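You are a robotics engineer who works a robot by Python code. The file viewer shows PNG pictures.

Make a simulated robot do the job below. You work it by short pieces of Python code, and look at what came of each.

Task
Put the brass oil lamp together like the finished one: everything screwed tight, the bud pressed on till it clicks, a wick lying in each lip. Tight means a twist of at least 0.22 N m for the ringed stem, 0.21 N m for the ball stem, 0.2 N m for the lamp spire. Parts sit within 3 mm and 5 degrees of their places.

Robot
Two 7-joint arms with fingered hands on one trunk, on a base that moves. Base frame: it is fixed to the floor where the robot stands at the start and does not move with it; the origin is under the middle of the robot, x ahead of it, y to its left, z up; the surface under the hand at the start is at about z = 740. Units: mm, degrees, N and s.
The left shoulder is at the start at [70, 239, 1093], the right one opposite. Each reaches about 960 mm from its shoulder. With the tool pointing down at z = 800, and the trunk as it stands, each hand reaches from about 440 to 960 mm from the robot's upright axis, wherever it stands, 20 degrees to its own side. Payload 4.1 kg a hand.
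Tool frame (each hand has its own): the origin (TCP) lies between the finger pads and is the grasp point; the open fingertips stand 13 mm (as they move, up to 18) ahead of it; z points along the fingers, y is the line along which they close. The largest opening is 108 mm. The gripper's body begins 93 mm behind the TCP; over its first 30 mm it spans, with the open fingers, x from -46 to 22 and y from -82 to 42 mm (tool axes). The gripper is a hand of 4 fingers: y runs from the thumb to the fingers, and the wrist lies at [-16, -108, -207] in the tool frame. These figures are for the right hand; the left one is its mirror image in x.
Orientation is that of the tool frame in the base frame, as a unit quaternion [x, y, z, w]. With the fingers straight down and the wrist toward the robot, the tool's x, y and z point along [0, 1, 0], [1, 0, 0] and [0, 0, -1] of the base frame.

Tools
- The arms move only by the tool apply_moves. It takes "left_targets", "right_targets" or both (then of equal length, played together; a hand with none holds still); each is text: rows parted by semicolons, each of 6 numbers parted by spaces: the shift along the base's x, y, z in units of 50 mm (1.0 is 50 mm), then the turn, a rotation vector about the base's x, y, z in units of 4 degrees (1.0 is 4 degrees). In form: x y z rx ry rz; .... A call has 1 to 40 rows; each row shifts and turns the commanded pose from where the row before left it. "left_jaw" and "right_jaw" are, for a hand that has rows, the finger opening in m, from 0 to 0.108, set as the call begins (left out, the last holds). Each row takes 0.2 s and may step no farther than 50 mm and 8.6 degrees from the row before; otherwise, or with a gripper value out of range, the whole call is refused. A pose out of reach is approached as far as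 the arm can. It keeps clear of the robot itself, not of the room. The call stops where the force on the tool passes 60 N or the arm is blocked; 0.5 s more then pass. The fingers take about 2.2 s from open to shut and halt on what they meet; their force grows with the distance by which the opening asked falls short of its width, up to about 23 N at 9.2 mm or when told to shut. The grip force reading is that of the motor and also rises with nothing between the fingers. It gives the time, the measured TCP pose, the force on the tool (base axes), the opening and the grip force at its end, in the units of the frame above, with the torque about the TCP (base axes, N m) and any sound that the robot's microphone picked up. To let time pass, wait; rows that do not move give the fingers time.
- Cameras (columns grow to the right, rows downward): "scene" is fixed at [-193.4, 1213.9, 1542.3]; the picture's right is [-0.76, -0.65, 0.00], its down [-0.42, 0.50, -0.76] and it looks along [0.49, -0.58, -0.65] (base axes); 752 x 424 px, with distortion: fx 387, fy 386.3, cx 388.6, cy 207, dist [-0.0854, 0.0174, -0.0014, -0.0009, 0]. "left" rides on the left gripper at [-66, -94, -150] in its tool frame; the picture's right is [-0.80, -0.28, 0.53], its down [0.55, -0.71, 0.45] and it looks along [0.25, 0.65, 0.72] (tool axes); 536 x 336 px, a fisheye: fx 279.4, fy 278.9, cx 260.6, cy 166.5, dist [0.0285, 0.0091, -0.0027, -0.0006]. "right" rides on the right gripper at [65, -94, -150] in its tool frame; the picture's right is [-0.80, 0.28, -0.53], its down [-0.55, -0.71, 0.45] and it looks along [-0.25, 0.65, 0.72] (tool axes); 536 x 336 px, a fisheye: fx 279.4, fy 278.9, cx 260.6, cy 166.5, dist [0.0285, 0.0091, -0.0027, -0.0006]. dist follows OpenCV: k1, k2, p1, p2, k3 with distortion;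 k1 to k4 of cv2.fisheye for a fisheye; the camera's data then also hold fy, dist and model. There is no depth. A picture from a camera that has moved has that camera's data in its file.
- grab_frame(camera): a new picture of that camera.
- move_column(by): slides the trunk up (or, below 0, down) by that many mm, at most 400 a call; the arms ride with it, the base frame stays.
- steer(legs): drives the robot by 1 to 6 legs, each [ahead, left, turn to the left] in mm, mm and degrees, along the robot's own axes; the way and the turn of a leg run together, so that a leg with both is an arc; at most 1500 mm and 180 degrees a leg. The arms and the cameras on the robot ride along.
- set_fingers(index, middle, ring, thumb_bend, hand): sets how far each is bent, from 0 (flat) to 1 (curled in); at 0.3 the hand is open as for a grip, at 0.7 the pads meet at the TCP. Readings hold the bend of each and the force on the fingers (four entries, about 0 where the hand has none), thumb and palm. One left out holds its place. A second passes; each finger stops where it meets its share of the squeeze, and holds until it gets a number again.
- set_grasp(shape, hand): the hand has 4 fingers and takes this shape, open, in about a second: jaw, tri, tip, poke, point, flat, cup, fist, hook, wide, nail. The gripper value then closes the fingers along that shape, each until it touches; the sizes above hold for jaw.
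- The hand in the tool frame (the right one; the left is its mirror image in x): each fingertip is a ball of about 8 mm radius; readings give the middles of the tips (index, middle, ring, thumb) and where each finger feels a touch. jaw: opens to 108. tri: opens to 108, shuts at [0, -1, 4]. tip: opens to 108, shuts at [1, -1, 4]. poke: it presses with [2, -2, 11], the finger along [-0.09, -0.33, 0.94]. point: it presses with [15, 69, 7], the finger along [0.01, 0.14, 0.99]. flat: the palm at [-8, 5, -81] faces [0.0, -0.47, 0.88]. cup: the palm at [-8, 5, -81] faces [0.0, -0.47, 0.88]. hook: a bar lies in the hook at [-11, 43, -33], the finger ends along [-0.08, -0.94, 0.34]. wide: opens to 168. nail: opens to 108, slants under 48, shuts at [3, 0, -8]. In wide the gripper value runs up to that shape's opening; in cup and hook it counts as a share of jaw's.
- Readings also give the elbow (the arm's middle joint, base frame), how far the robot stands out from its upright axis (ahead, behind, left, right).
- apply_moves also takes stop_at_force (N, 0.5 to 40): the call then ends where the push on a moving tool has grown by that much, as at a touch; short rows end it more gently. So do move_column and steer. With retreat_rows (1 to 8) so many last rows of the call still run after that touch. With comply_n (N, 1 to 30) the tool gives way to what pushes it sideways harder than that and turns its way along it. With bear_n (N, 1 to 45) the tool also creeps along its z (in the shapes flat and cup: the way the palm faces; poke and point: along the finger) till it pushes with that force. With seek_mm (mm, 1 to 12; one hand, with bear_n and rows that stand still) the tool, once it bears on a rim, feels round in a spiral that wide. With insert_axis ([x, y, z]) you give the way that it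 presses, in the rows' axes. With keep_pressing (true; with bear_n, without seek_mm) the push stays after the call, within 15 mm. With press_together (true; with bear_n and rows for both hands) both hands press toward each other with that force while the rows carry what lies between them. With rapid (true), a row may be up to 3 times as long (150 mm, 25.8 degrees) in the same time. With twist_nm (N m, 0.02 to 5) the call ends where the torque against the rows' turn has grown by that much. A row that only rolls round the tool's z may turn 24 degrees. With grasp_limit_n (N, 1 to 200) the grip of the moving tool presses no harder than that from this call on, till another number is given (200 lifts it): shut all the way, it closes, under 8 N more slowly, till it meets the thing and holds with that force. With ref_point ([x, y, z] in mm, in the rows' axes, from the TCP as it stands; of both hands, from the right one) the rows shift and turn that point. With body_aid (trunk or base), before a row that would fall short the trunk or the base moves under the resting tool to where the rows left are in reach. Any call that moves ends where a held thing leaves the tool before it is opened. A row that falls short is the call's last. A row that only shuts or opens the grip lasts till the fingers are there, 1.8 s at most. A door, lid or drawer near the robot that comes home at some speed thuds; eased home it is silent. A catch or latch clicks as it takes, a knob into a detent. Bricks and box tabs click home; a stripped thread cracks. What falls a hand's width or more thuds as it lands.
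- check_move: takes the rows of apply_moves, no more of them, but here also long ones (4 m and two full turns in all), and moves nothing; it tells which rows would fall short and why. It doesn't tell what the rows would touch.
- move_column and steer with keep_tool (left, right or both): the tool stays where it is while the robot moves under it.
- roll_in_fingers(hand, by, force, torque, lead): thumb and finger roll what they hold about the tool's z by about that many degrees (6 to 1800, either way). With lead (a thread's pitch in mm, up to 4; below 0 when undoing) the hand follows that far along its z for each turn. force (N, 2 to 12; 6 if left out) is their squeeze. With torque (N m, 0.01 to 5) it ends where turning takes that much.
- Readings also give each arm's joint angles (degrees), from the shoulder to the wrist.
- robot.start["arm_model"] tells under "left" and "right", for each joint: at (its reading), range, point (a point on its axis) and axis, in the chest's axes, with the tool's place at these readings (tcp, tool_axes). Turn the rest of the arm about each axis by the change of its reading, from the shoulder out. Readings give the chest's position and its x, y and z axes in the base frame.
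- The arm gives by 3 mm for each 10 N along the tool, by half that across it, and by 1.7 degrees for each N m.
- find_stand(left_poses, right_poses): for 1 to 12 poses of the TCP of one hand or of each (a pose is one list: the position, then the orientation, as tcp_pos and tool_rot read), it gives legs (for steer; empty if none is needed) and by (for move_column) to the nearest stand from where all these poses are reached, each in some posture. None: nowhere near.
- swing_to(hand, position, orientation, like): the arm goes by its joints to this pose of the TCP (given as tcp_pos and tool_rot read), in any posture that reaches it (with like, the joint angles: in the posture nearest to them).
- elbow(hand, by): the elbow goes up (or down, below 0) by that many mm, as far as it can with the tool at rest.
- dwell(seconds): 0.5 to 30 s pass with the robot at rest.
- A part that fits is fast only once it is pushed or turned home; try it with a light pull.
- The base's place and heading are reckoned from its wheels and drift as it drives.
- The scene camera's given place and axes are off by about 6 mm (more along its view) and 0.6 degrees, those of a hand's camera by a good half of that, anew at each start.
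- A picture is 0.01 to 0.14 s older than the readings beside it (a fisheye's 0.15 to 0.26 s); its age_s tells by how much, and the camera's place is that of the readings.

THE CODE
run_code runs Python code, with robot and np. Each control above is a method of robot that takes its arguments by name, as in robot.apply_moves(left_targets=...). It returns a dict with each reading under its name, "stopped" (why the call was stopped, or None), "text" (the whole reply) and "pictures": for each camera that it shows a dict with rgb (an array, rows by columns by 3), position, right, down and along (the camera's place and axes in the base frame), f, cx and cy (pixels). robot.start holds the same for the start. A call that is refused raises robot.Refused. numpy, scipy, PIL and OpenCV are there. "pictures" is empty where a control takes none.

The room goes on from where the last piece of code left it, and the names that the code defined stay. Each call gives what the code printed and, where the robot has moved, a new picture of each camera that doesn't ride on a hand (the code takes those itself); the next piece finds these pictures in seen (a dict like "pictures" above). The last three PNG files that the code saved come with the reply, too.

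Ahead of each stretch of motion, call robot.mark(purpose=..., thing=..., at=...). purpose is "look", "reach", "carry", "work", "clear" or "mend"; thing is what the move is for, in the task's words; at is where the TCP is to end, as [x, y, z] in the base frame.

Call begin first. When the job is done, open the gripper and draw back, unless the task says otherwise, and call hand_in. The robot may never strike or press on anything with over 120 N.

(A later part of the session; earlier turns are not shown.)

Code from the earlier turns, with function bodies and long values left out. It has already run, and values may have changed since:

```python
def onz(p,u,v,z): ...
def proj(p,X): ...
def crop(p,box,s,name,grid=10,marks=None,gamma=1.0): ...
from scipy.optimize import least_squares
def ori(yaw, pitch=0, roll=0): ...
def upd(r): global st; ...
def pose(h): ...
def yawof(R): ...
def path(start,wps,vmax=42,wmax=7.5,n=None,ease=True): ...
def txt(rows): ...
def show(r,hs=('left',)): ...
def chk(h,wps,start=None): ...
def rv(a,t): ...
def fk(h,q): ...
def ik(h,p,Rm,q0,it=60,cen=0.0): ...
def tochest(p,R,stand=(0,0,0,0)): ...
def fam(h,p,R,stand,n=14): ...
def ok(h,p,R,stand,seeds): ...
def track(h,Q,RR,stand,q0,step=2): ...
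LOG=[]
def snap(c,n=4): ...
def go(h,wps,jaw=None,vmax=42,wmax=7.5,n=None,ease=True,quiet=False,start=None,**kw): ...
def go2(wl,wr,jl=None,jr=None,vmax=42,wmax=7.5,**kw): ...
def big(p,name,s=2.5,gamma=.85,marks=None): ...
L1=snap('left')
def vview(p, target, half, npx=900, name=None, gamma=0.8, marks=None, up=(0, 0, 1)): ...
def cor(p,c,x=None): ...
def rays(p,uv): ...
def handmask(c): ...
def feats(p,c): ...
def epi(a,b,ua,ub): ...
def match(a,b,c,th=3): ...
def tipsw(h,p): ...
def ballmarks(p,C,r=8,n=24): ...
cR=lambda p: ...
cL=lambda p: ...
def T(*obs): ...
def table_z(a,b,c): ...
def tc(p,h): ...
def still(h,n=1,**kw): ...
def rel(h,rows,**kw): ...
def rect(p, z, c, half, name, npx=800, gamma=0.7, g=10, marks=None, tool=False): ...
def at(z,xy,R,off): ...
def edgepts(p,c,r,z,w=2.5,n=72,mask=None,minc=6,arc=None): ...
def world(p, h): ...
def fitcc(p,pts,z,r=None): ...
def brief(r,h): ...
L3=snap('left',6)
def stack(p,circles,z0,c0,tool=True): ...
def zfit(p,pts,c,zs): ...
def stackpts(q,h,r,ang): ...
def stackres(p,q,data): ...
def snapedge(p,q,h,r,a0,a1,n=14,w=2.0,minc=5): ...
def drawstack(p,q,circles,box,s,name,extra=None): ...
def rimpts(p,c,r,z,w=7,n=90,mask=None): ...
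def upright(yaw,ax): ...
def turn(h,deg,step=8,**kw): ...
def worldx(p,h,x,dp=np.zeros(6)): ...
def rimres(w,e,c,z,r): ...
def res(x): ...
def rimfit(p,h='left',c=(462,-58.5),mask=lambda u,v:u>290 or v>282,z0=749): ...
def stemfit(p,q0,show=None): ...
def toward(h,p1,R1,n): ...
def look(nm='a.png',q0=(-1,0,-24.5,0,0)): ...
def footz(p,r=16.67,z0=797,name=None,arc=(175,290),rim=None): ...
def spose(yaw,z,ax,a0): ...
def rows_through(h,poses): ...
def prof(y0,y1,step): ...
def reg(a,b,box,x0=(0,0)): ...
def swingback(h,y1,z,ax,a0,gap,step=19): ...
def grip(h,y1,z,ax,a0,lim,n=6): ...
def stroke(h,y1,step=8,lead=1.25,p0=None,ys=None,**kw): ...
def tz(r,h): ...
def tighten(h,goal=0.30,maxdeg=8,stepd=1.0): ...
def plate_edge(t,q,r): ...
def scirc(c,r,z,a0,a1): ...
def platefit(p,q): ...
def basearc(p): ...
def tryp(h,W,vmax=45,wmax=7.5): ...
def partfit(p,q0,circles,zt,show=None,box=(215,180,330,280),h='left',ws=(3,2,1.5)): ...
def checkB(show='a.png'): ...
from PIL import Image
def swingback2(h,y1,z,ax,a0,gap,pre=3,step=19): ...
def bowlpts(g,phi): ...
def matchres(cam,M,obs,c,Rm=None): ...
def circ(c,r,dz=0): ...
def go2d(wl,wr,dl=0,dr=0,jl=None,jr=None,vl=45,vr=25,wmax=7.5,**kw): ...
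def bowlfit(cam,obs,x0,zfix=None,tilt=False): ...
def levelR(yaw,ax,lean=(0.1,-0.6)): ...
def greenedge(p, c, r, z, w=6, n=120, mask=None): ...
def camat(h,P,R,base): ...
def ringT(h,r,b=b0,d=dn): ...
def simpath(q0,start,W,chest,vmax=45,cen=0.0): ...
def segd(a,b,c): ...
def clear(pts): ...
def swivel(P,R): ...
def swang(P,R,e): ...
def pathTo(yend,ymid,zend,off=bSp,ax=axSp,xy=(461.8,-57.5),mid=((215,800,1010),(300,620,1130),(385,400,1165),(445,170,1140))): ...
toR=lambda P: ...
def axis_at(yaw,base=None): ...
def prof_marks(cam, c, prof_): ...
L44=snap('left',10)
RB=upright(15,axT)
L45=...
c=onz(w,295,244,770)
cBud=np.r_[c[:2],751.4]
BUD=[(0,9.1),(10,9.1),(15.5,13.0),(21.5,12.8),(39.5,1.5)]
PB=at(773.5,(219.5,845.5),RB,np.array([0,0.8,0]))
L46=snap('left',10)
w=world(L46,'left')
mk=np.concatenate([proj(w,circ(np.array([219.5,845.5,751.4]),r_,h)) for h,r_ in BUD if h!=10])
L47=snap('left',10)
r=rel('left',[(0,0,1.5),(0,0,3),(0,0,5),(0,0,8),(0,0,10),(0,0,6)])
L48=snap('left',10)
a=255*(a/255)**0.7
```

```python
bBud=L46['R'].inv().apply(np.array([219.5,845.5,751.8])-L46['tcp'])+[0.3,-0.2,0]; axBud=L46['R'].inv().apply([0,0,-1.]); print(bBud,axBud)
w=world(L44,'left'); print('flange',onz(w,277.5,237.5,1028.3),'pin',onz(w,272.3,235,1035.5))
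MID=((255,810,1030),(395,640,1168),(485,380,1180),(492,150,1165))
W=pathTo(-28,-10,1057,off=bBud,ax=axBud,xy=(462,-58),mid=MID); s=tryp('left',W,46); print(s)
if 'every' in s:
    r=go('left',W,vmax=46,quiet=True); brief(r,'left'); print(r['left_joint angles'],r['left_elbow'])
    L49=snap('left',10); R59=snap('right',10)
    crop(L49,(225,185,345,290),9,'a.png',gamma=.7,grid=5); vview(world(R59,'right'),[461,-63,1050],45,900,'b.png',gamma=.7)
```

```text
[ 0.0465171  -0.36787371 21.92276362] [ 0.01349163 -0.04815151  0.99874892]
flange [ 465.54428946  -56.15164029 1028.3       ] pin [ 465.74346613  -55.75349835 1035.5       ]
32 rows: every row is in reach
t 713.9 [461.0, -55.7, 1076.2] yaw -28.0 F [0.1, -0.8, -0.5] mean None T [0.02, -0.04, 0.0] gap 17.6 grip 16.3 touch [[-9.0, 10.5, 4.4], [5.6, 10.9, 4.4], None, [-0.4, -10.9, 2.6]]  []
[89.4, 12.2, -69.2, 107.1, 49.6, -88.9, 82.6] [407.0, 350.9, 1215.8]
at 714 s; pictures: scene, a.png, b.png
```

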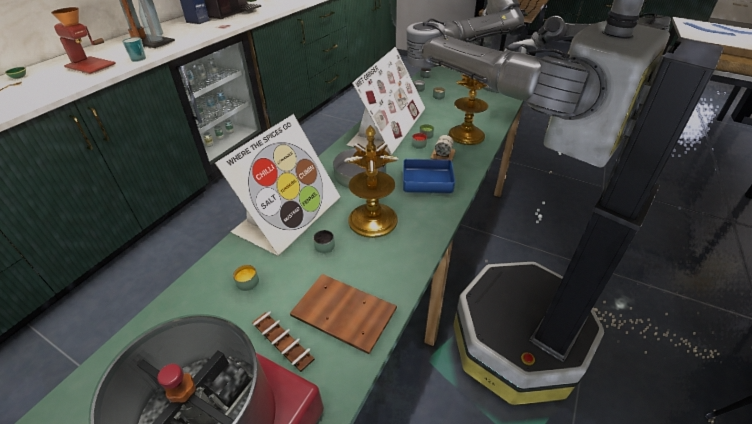

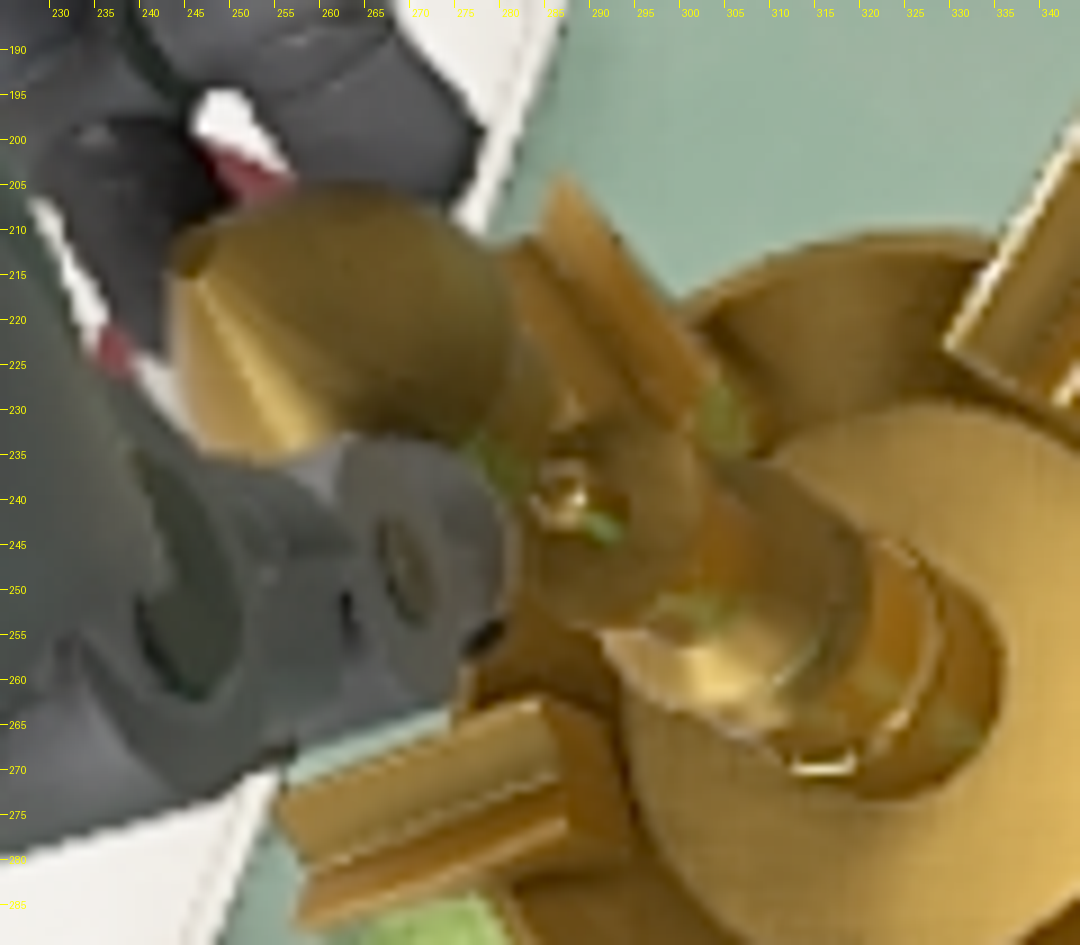

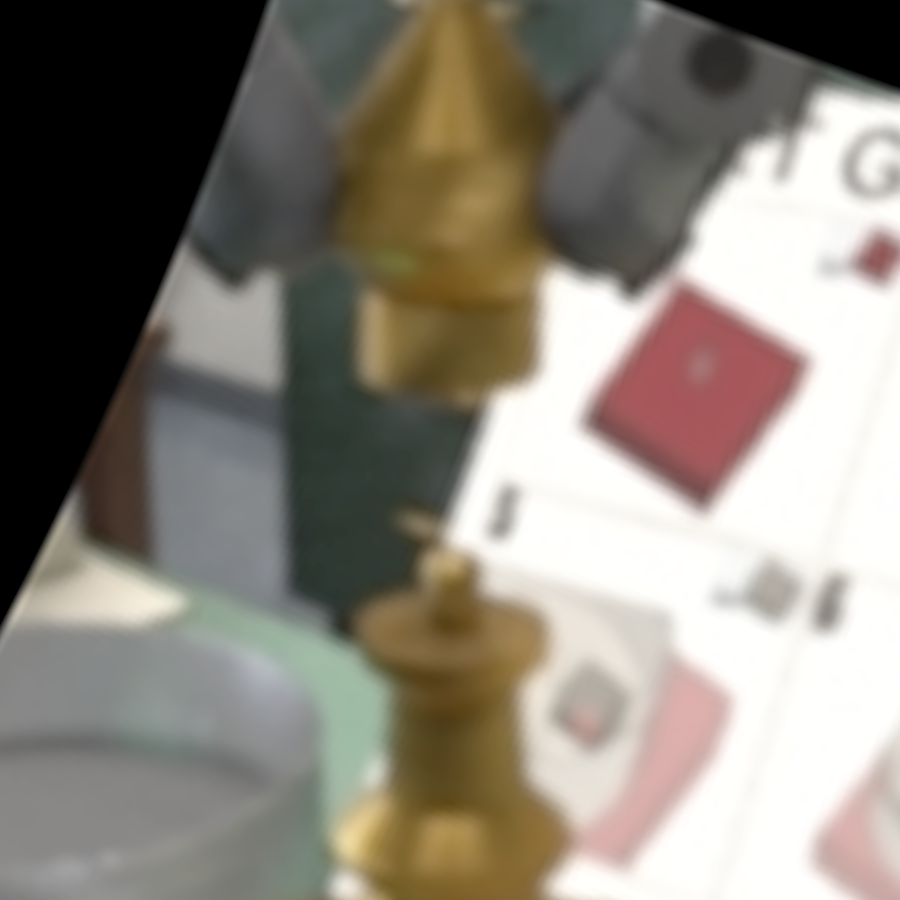

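```python
def vray(p,target,half,npx,u,v):
    o=np.array(p['position'],float); d=np.array(target,float)-o; D=np.linalg.norm(d); d/=D
    r=np.cross(d,[0,0,1]); r/=np.linalg.norm(r); dn=np.cross(d,r); s=npx/2/half
    return proj(p,[np.array(target)+(u/s-half)*r+(v/s-half)*dn])[0]
wl=world(L49,'left'); wr=world(R59,'right')
bw=L49['tcp']+L49['R'].apply(bBud)
uvB=vray(wr,[461,-63,1050],45,900,450.5,372); uvP=vray(wr,[461,-63,1050],45,900,451,552); uvF=vray(wr,[461,-63,1050],45,900,451.5,633)
def f(x):
    d=x[:3]; sh=x[3:6]
    return np.r_[proj(wl,[bw+d])[0]-[286.7,239.3],proj(wl,[bw+d-[0,0,8]])[0]-[291,242.5],proj(wr,[bw+sh])[0]-uvB,proj(wr,[bw+sh+d])[0]-uvP,proj(wr,[bw+sh+d-[0,0,8]])[0]-uvF,(sh-[0,-5,-1])/5]
s=least_squares(f,[0,0,-18,0,-5,-1]); print(bw.round(1),s.x.round(2),s.fun.round(2)); dBP=s.x[:3]
dnW=L49['R'].apply(axBud)
mk=np.concatenate([proj(wl,circ(bw-dnW*h,r_)) for h,r_ in BUD if h!=10]+[proj(wl,circ(bw+dBP,10.3,-8)),proj(wl,[bw+dBP])])
crop(L49,(235,195,325,275),12,'a.png',gamma=.6,grid=5,marks=mk)
```

```text
[ 461.5  -56.1 1054.3] [ 1.630e+00  1.020e+00 -1.974e+01 -1.000e-02 -5.330e+00  2.960e+00] [ 0.09  0.56  0.38  0.01 -0.37  0.71  0.45  0.16 -0.03 -0.81 -0.   -0.07
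  0.79]
at 714 s; pictures: a.png
```

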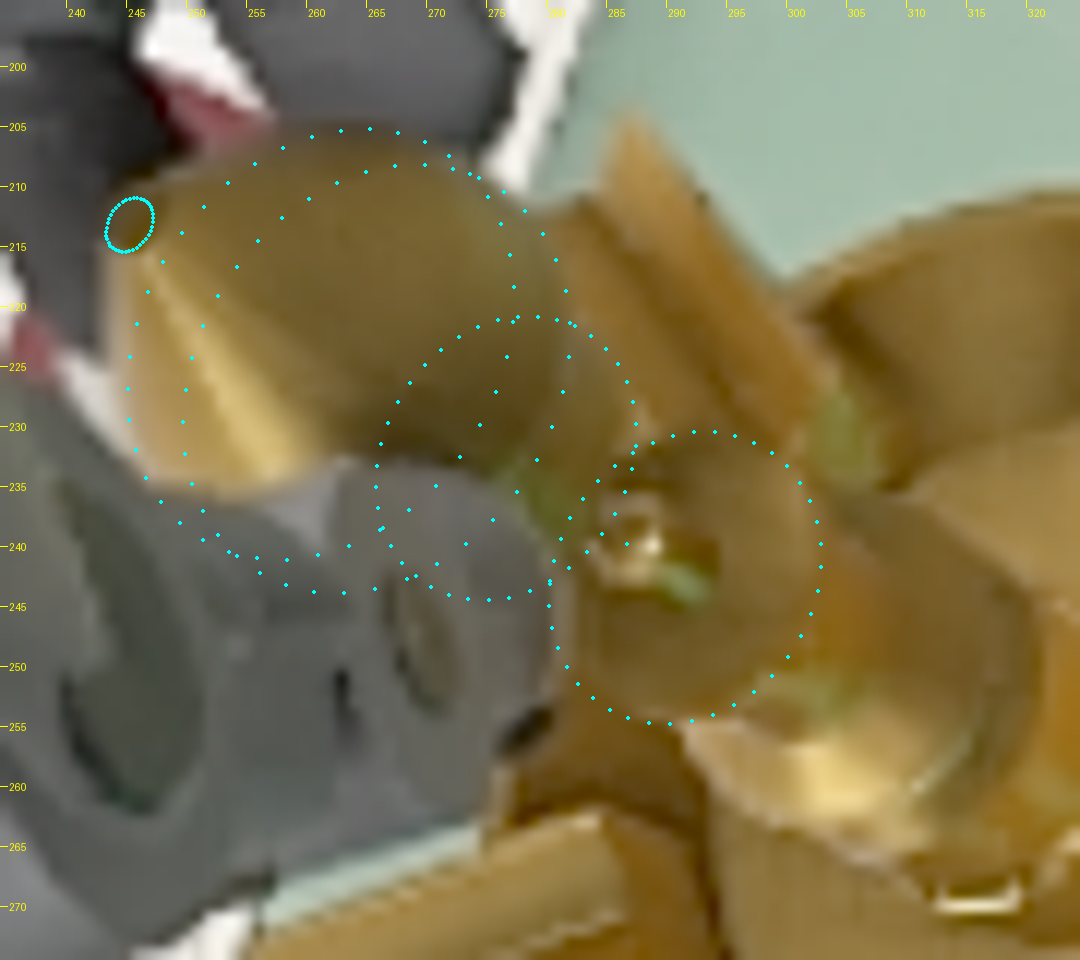

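```python
r=rel('left',[(0.4,0.4,-2),(0.5,0.5,-4),(0.4,0.4,-5),(0,0,-4),(0,0,-2.5)]+[(0,0,-1.5)]*8,stop_at_force=3); brief(r,'left')
L50=snap('left',10); R60=snap('right',10)
vview(world(R60,'right'),[461,-63,1040],35,900,'b.png',gamma=.7); crop(L50,(235,195,325,275),11,'a.png',gamma=.6,grid=5)
```

```text
t 716.2 [462.3, -54.4, 1058.2] yaw -28.1 F [-0.8, 0.4, 0.1] mean None T [-0.04, -0.01, 0.01] gap 17.7 grip 16.0 touch [[-8.3, 10.9, 3.8], [6.5, 11.0, 3.6], None, [-0.3, -11.2, 3.1]] stopped in row 9 (left hand): the force on the tool changed by as much as was asked; the commanded pose now lies on the row's line, as far along as the tool got []
at 716 s; pictures: scene, b.png, a.png
```

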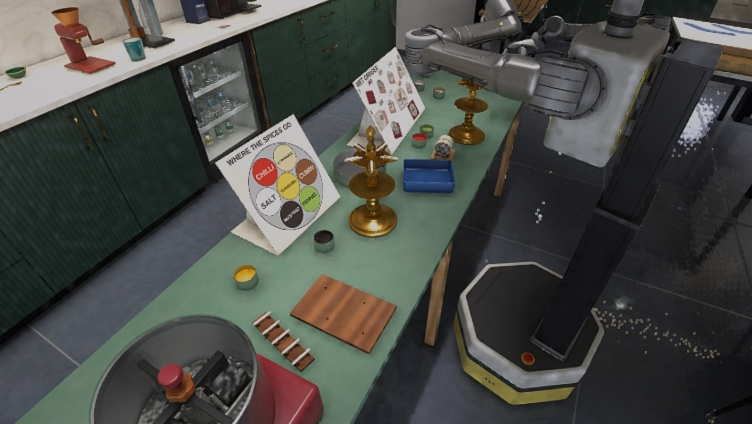

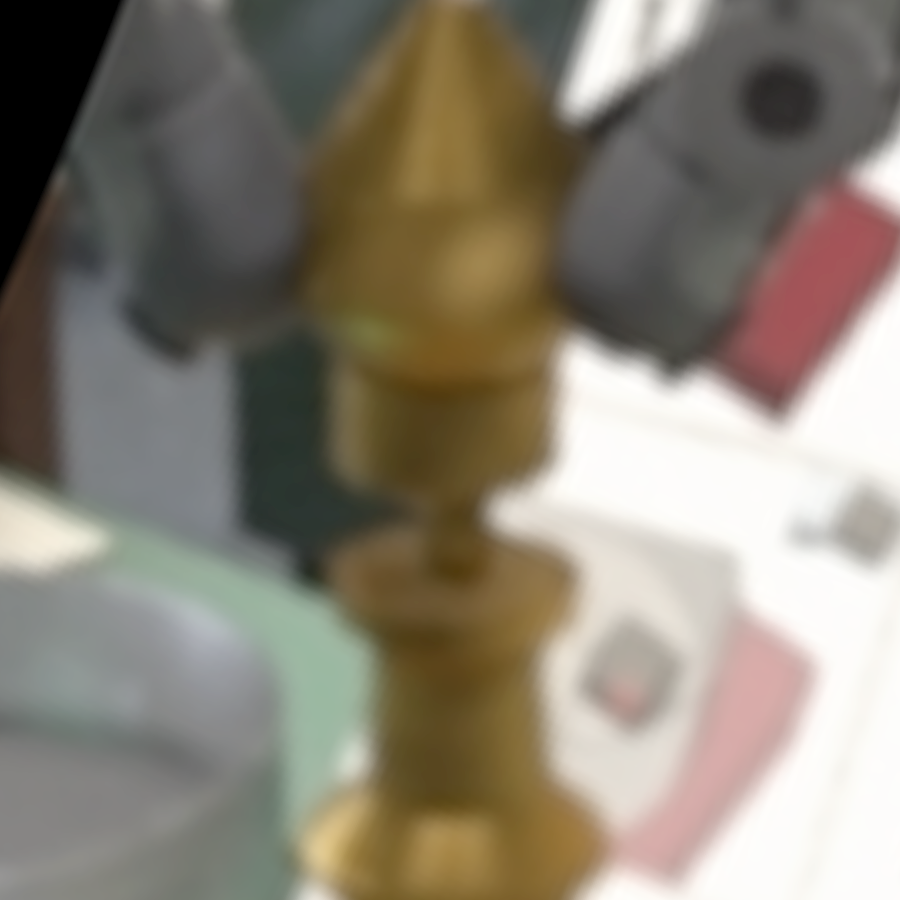

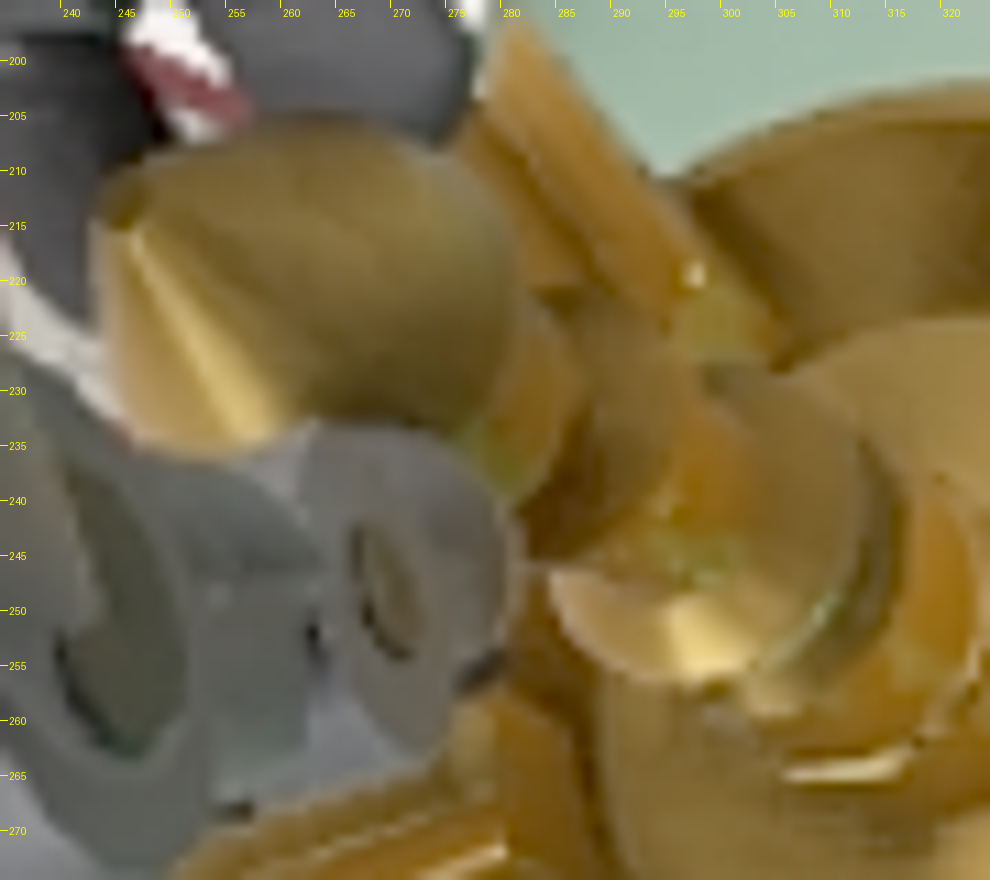

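```python
def budoff(L,R_,uvF_L,vB,vF,tgt=[461,-63,1040],half=35,name='a.png'):
    wl=world(L,'left'); wr=world(R_,'right'); bw=L['tcp']+L['R'].apply(bBud+dB)
    uvB=vray(wr,tgt,half,900,*vB); uvF=vray(wr,tgt,half,900,*vF)
    def f(x):
        d=x[:3]; sh=x[3:6]
        return np.r_[proj(wl,[bw+d])[0]-uvF_L,proj(wr,[bw+sh])[0]-uvB,proj(wr,[bw+sh+d])[0]-uvF,(sh-[0,-5,2])/5]
    s=least_squares(f,[0,0,-8,0,-5,2]); print(bw.round(1),s.x.round(2),s.fun.round(2)); d=s.x[:3]; dn_=L['R'].apply(axBud)
    mk=np.concatenate([proj(wl,circ(bw-dn_*h,r_)) for h,r_ in BUD if h!=10]+[proj(wl,circ(bw+d,10.3)),proj(wl,circ(bw+d,13,-25.5))])
    crop(L,(235,195,325,275),11,name,gamma=.6,grid=5,marks=mk); return d
dB=np.array([0.3,0.3,-0.3])
d=budoff(L50,R60,[285,232.9],(443,462),(452.5,570))
```

```text
[ 463.2  -54.8 1036.6] [-1.49 -3.39 -7.87 -0.62 -4.9   1.14] [-0.08 -0.1   0.07 -0.15 -0.07  0.12 -0.12  0.02 -0.17]
at 716 s; pictures: a.png
```

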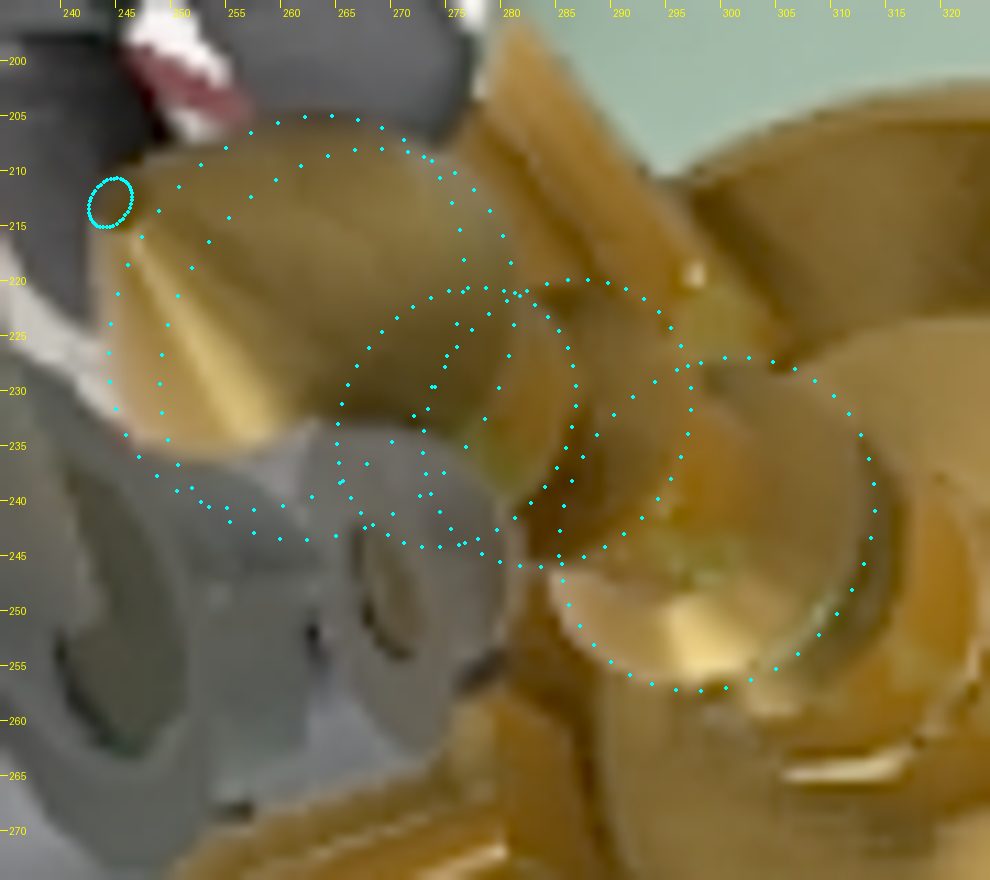

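```python
L51=snap('left',10); print(np.abs(L51['rgb'].astype(float)-L50['rgb'])[195:275,235:325].mean())
r=rel('left',[(-0.3,-0.7,0.8),(-0.7,-1.6,0.2),(-0.4,-0.9,0),(0,0,0)]); brief(r,'left')
L52=snap('left',10); R61=snap('right',10)
vview(world(R61,'right'),[461,-63,1040],35,900,'b.png',gamma=.7); crop(L52,(235,195,325,275),11,'a.png',gamma=.6,grid=5)
```

```text
0.7567592592592592
t 718.2 [460.9, -58.5, 1059.4] yaw -28.1 F [-0.5, -1.2, -0.3] mean None T [0.04, 0.01, 0.01] gap 17.6 grip 16.1 touch [[-7.6, 10.9, 4.2], [5.7, 10.6, 4.2], None, [0.0, -11.0, 3.5]]  []
at 718 s; pictures: scene, b.png, a.png
```

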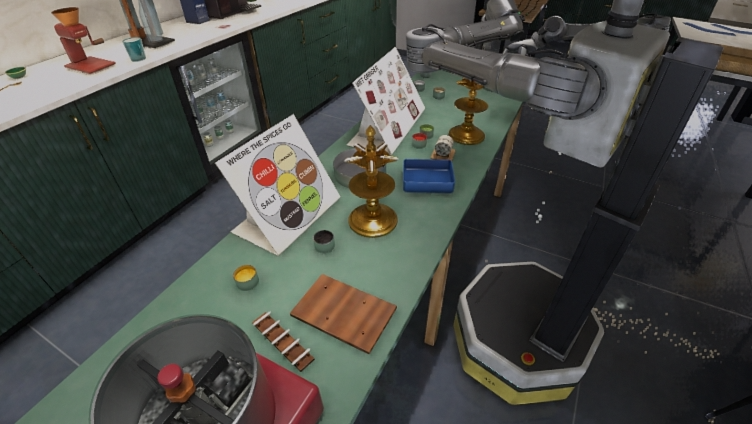

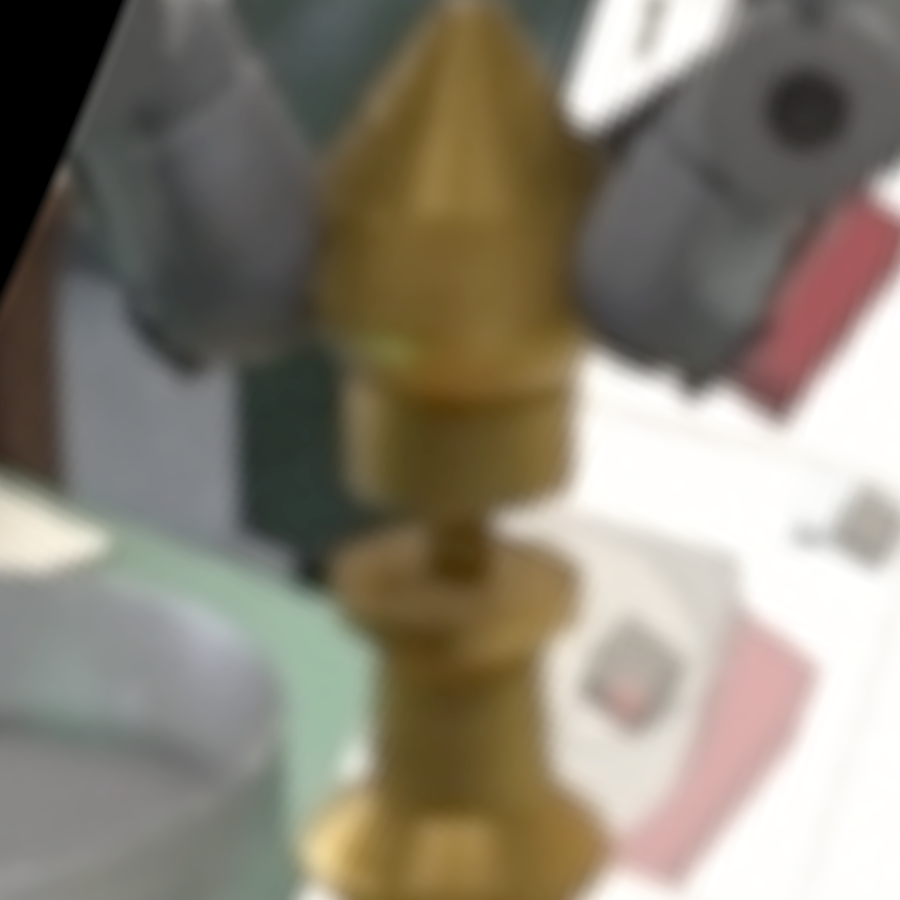

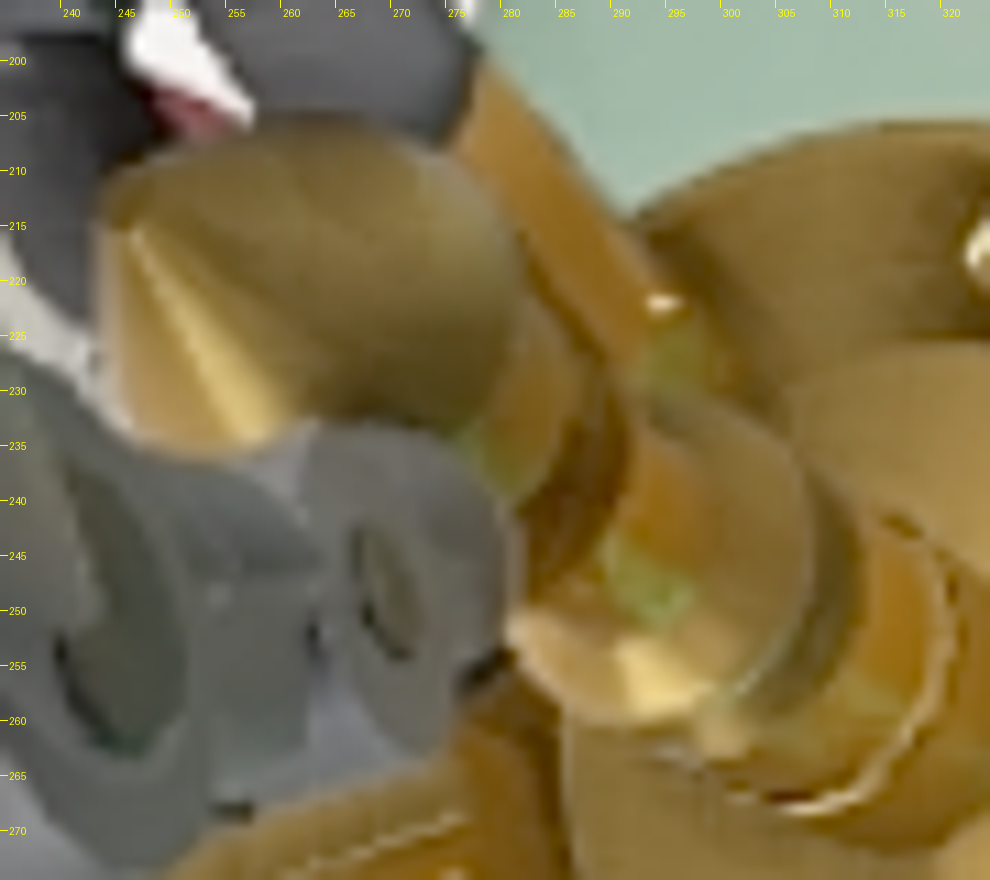

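```python
d=budoff(L52,R61,[280.5,236.5],(460,480),(455,575))
dd=np.clip(d[:2],-1,1)*0.8
r=rel('left',[(dd[0]/2,dd[1]/2,-0.5),(dd[0]/2,dd[1]/2,-1)]+[(0,0,-1.2)]*7,stop_at_force=3); brief(r,'left')
L53=snap('left',10); R62=snap('right',10)
vview(world(R62,'right'),[461,-63,1040],35,900,'b.png',gamma=.7); crop(L53,(235,195,325,275),11,'a.png',gamma=.6,grid=5)
```

```text
[ 461.8  -58.9 1037.8] [ 0.09  0.87 -8.38 -0.67 -5.4   0.17] [ 0.    0.   -0.02 -0.06  0.   -0.   -0.13 -0.08 -0.37]
t 720.8 [460.7, -58.2, 1051.5] yaw -28.1 F [2.4, -2.1, 0.4] mean None T [0.01, -0.03, 0.01] gap 17.3 grip 16.4 touch [[-7.9, 11.5, 3.9], [6.4, 11.9, 3.9], None, [1.0, -10.5, 2.2]] stopped in row 9 (left hand): the force on the tool changed by as much as was asked; the commanded pose now lies on the row's line, as far along as the tool got ['heard: snap']
at 721 s; pictures: scene, b.png, a.png
```

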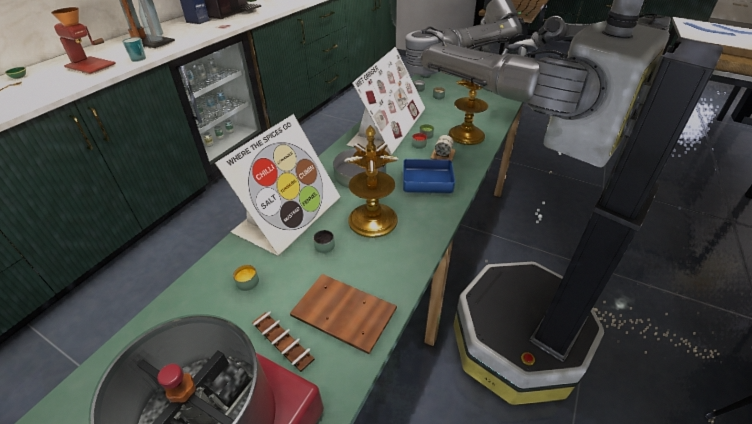

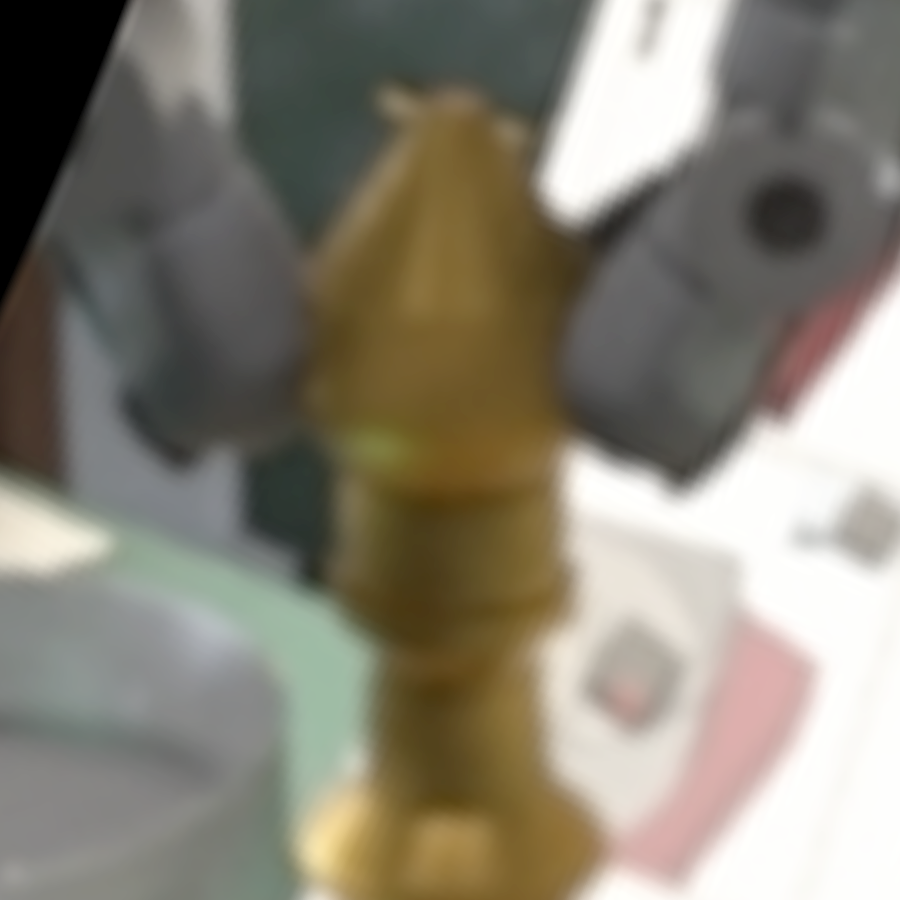

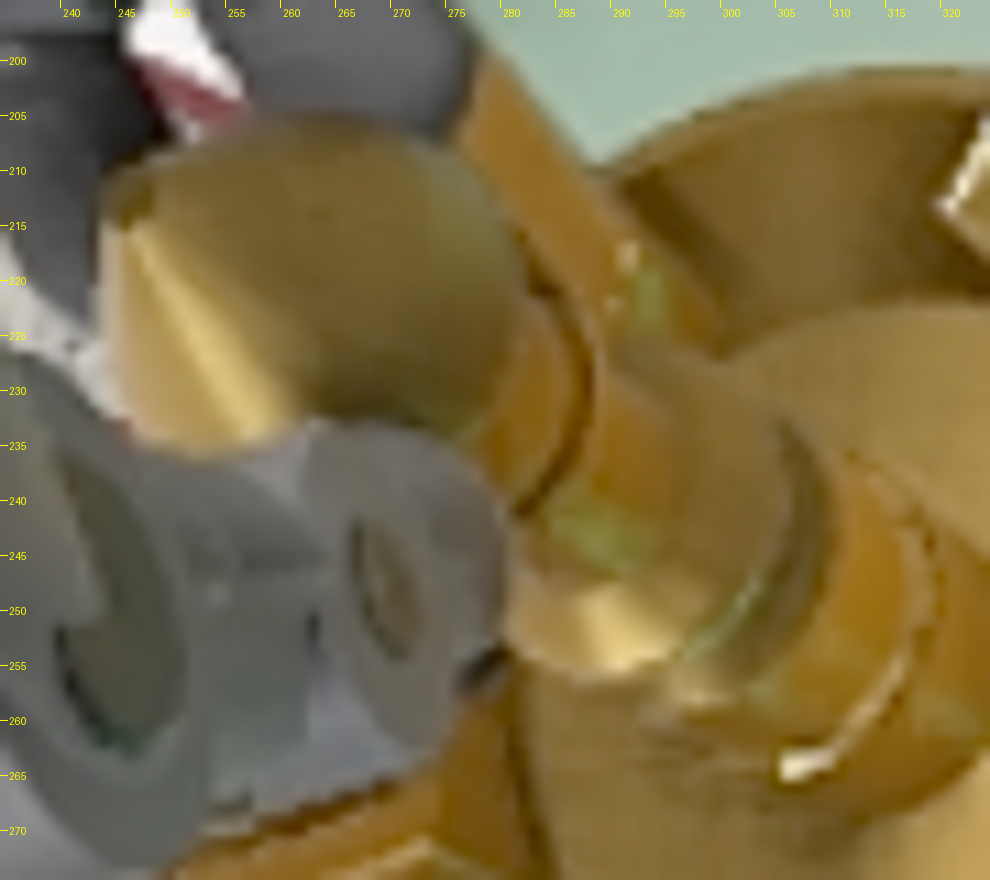

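```python
robot.mark(purpose='work',thing='bud',at=[461,-58.5,1051])
r=rel('left',[(0.3,-0.3,-0.8),(0.2,-0.2,-0.8),(0,0,-0.6),(0,0,0),(0,0,0),(0,0,0)]); brief(r,'left')
R63=snap('right',10)
r=rel('left',[(0,0,1.0),(0,0,1.0),(0,0,0.6),(0,0,0.4),(0,0,0),(0,0,0),(0,0,0)]); brief(r,'left')
R64=snap('right',10)
Image.fromarray(np.concatenate([np.array(vview(world(P_,'right'),[461,-63,1040],(22,35),900,gamma=.6)) for P_ in (R62,R63,R64)],1)).save('a.png')
```

```text
t 722.5 [461.0, -58.4, 1051.1] yaw -28.1 F [-1.3, 1.1, 3.5] mean [-0.77, 0.43, 2.53] T [-0.02, -0.01, -0.01] gap 17.9 grip 15.3 touch [[-8.1, 11.2, 3.6], [5.9, 10.6, 4.3], None, [0.2, -11.5, 3.1]]  []
t 724.4 [460.8, -58.4, 1051.9] yaw -28.1 F [2.3, 0.8, -4.8] mean [2.34, 0.15, -4.84] T [-0.01, -0.02, 0.02] gap 16.9 grip 16.0 touch [[-8.5, 11.3, 4.2], [6.4, 11.8, 3.9], None, [-0.1, -11.7, 3.5]]  []
at 724 s; pictures: scene, a.png
```

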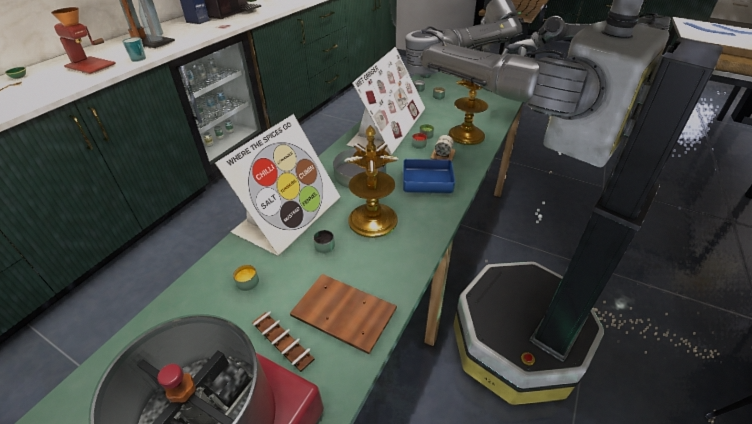

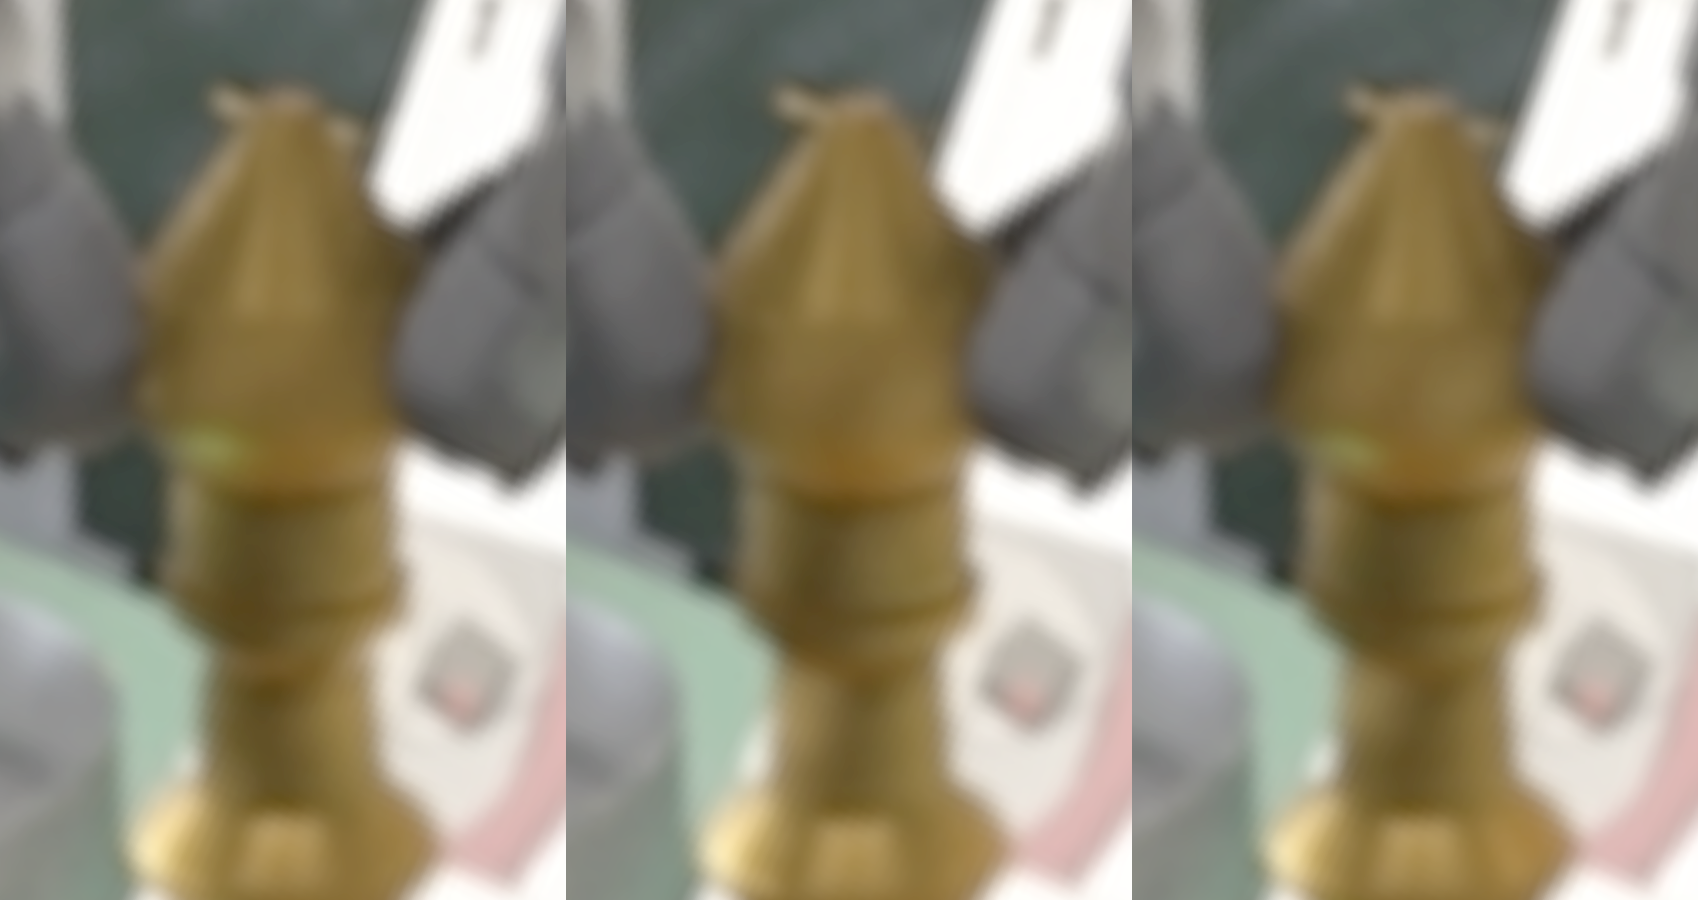

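```python
w1=world(L1,'left'); uv=proj(w1,[[408,577,975]])[0]; print(uv)
u0,v0=int(uv[0]),int(uv[1]); crop(L1,(u0-75,v0-70,u0+75,v0+70),7,'a.png',gamma=.8)
w3=world(L3,'left'); uv=proj(w3,[[408,577,975]])[0]; print(uv)
u0,v0=int(uv[0]),int(uv[1]); crop(L3,(u0-75,max(0,v0-60),min(536,u0+75),v0+70),7,'b.png',gamma=.8)
for i,(c,p) in enumerate(LOG):
    if c=='left' and 'tcp' in p and p['tcp'][1]>700:
        ww=world(p,'left'); print(i,p['tcp'].round(),round(yawof(p['R'])),proj(ww,[[364,1012,760],[219,1014,760]]).round().tolist())
```

```text
[336.22398576 231.27804281]
[243.30264989  61.257615  ]
2 [276. 745. 985.] -40 [[222.0, 393.0], [294.0, 452.0]]
30 [279. 739. 986.] -40 [[223.0, 397.0], [295.0, 456.0]]
32 [318. 856. 883.] 0 [[205.0, 277.0], [230.0, 388.0]]
33 [316. 853. 811.] 0 [[160.0, 265.0], [181.0, 397.0]]
34 [317. 852. 802.] 0 [[154.0, 265.0], [174.0, 400.0]]
35 [319. 853. 850.] 0 [[186.0, 274.0], [210.0, 394.0]]
57 [153. 891. 886.] 0 [[204.0, 172.0], [221.0, 254.0]]
65 [154. 885. 849.] -25 [[159.0, 232.0], [200.0, 305.0]]
66 [157. 884. 815.] 30 [[233.0, 96.0], [204.0, 189.0]]
67 [157. 884. 858.] 30 [[250.0, 113.0], [227.0, 203.0]]
87 [200. 885. 846.] 15 [[213.0, 160.0], [206.0, 260.0]]
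95 [201. 885. 847.] 15 [[213.0, 160.0], [206.0, 260.0]]
96 [198. 885. 768.] 15 [[173.0, 128.0], [153.0, 237.0]]
98 [197. 887. 799.] 15 [[191.0, 140.0], [177.0, 246.0]]
118 [221. 848. 817.] 15 [[178.0, 171.0], [165.0, 276.0]]
119 [218. 846. 774.] 15 [[154.0, 154.0], [132.0, 263.0]]
120 [219. 843. 775.] 15 [[154.0, 156.0], [132.0, 265.0]]
121 [219. 844. 807.] 15 [[171.0, 168.0], [155.0, 272.0]]
at 724 s; pictures: a.png, b.png
```

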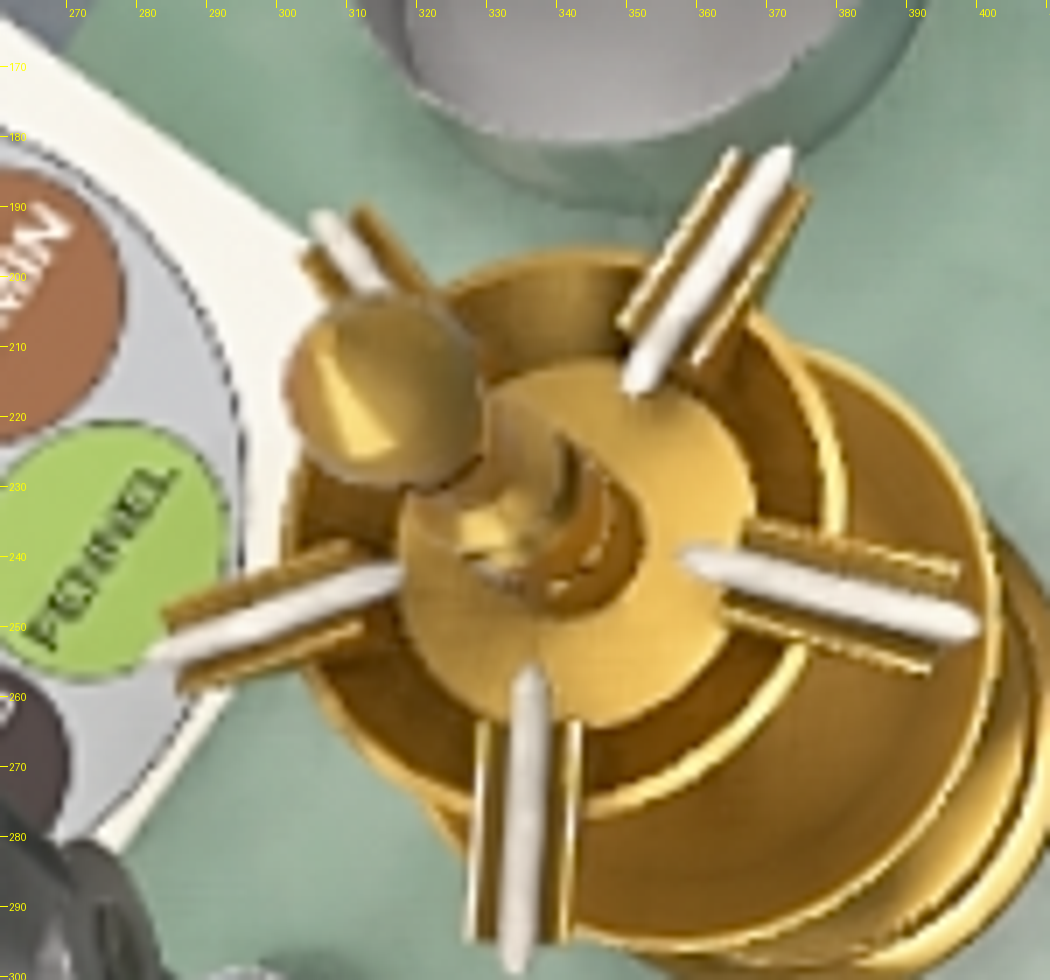

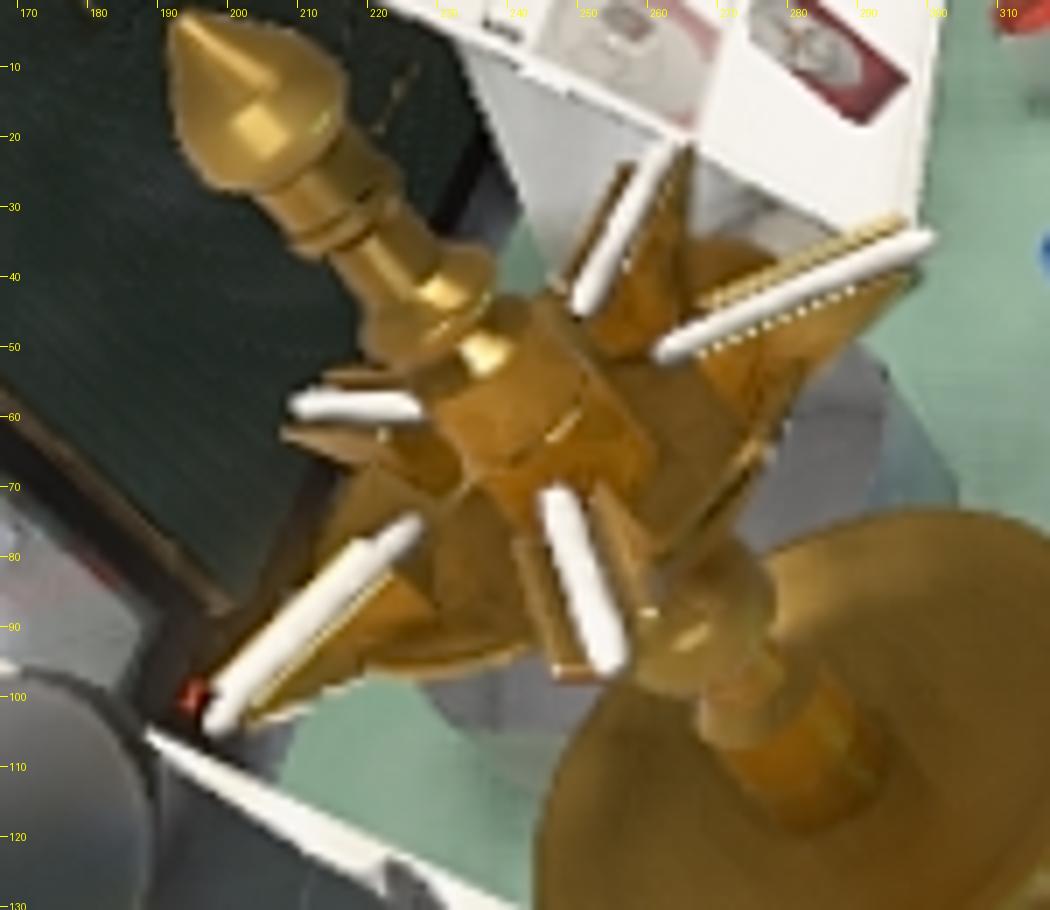

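```python
o1=dict(o=[(303.5,197.5),(312,189.5),(365.5,182),(376,187.5),(397.5,242),(393.5,256.5),(327.8,295),(341.3,295),(283.5,248),(286,259.3)],i=[(349.3,206.5),(360,212.3),(367,235),(363.7,248),(329.5,263.5),(342.7,263.5),(311,238),(312.3,249.7)])
best=min((bowlfit(w1,o1,[408,577,977,ph]) for ph in range(0,72,12)),key=lambda a:a[1]); x,e=best; print(x.round(1),e)
for nm,uv in [('o',(373.3,181.2)),('i',(350.3,217)),('o',(400.5,250.3)),('i',(357.5,240)),('o',(334,299.8)),('i',(336.3,255)),('o',(281.3,254.5)),('i',(318.5,242)),('o',(305.3,190.7))]:
    out=[]
    for dz in(-3.3,-2,-0.5):
        P=onz(w1,*uv,x[2]+dz)-x[:3]; az=np.degrees(np.arctan2(P[1],P[0])); k=np.round((az-x[3])/72); rr=np.hypot(*P[:2]); out.append((round(rr,1),round(rr*np.radians(az-x[3]-72*k),1)))
    print(nm,np.array(out).tolist())
crop(LOG[32][1],(150,230,290,336),7,'a.png',gamma=.8); crop(LOG[65][1],(120,190,260,336),6,'b.png',gamma=.8)
Sn=snap('scene',10); crop(Sn,(235,295,335,385),10,'c.png',gamma=.8)
```

```text
[403.7 578.3 977.2  -9.3] 0.3089119750126825
o [[76.2, 1.0], [75.8, 0.4], [75.4, -0.2]]
i [[25.1, 0.2], [24.9, -0.4], [24.8, -1.0]]
o [[75.1, 0.4], [75.2, 0.2], [75.5, -0.1]]
i [[24.6, -0.2], [25.1, -0.4], [25.5, -0.7]]
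o [[75.3, -1.1], [75.3, -0.6], [75.3, -0.2]]
i [[24.2, -1.3], [24.4, -0.9], [24.6, -0.4]]
o [[76.7, -1.3], [76.1, -0.8], [75.4, -0.3]]
i [[25.5, -0.2], [25.1, 0.3], [24.6, 0.8]]
o [[77.3, 1.0], [76.4, 0.9], [75.4, 0.7]]
at 724 s; pictures: a.png, b.png, c.png
```

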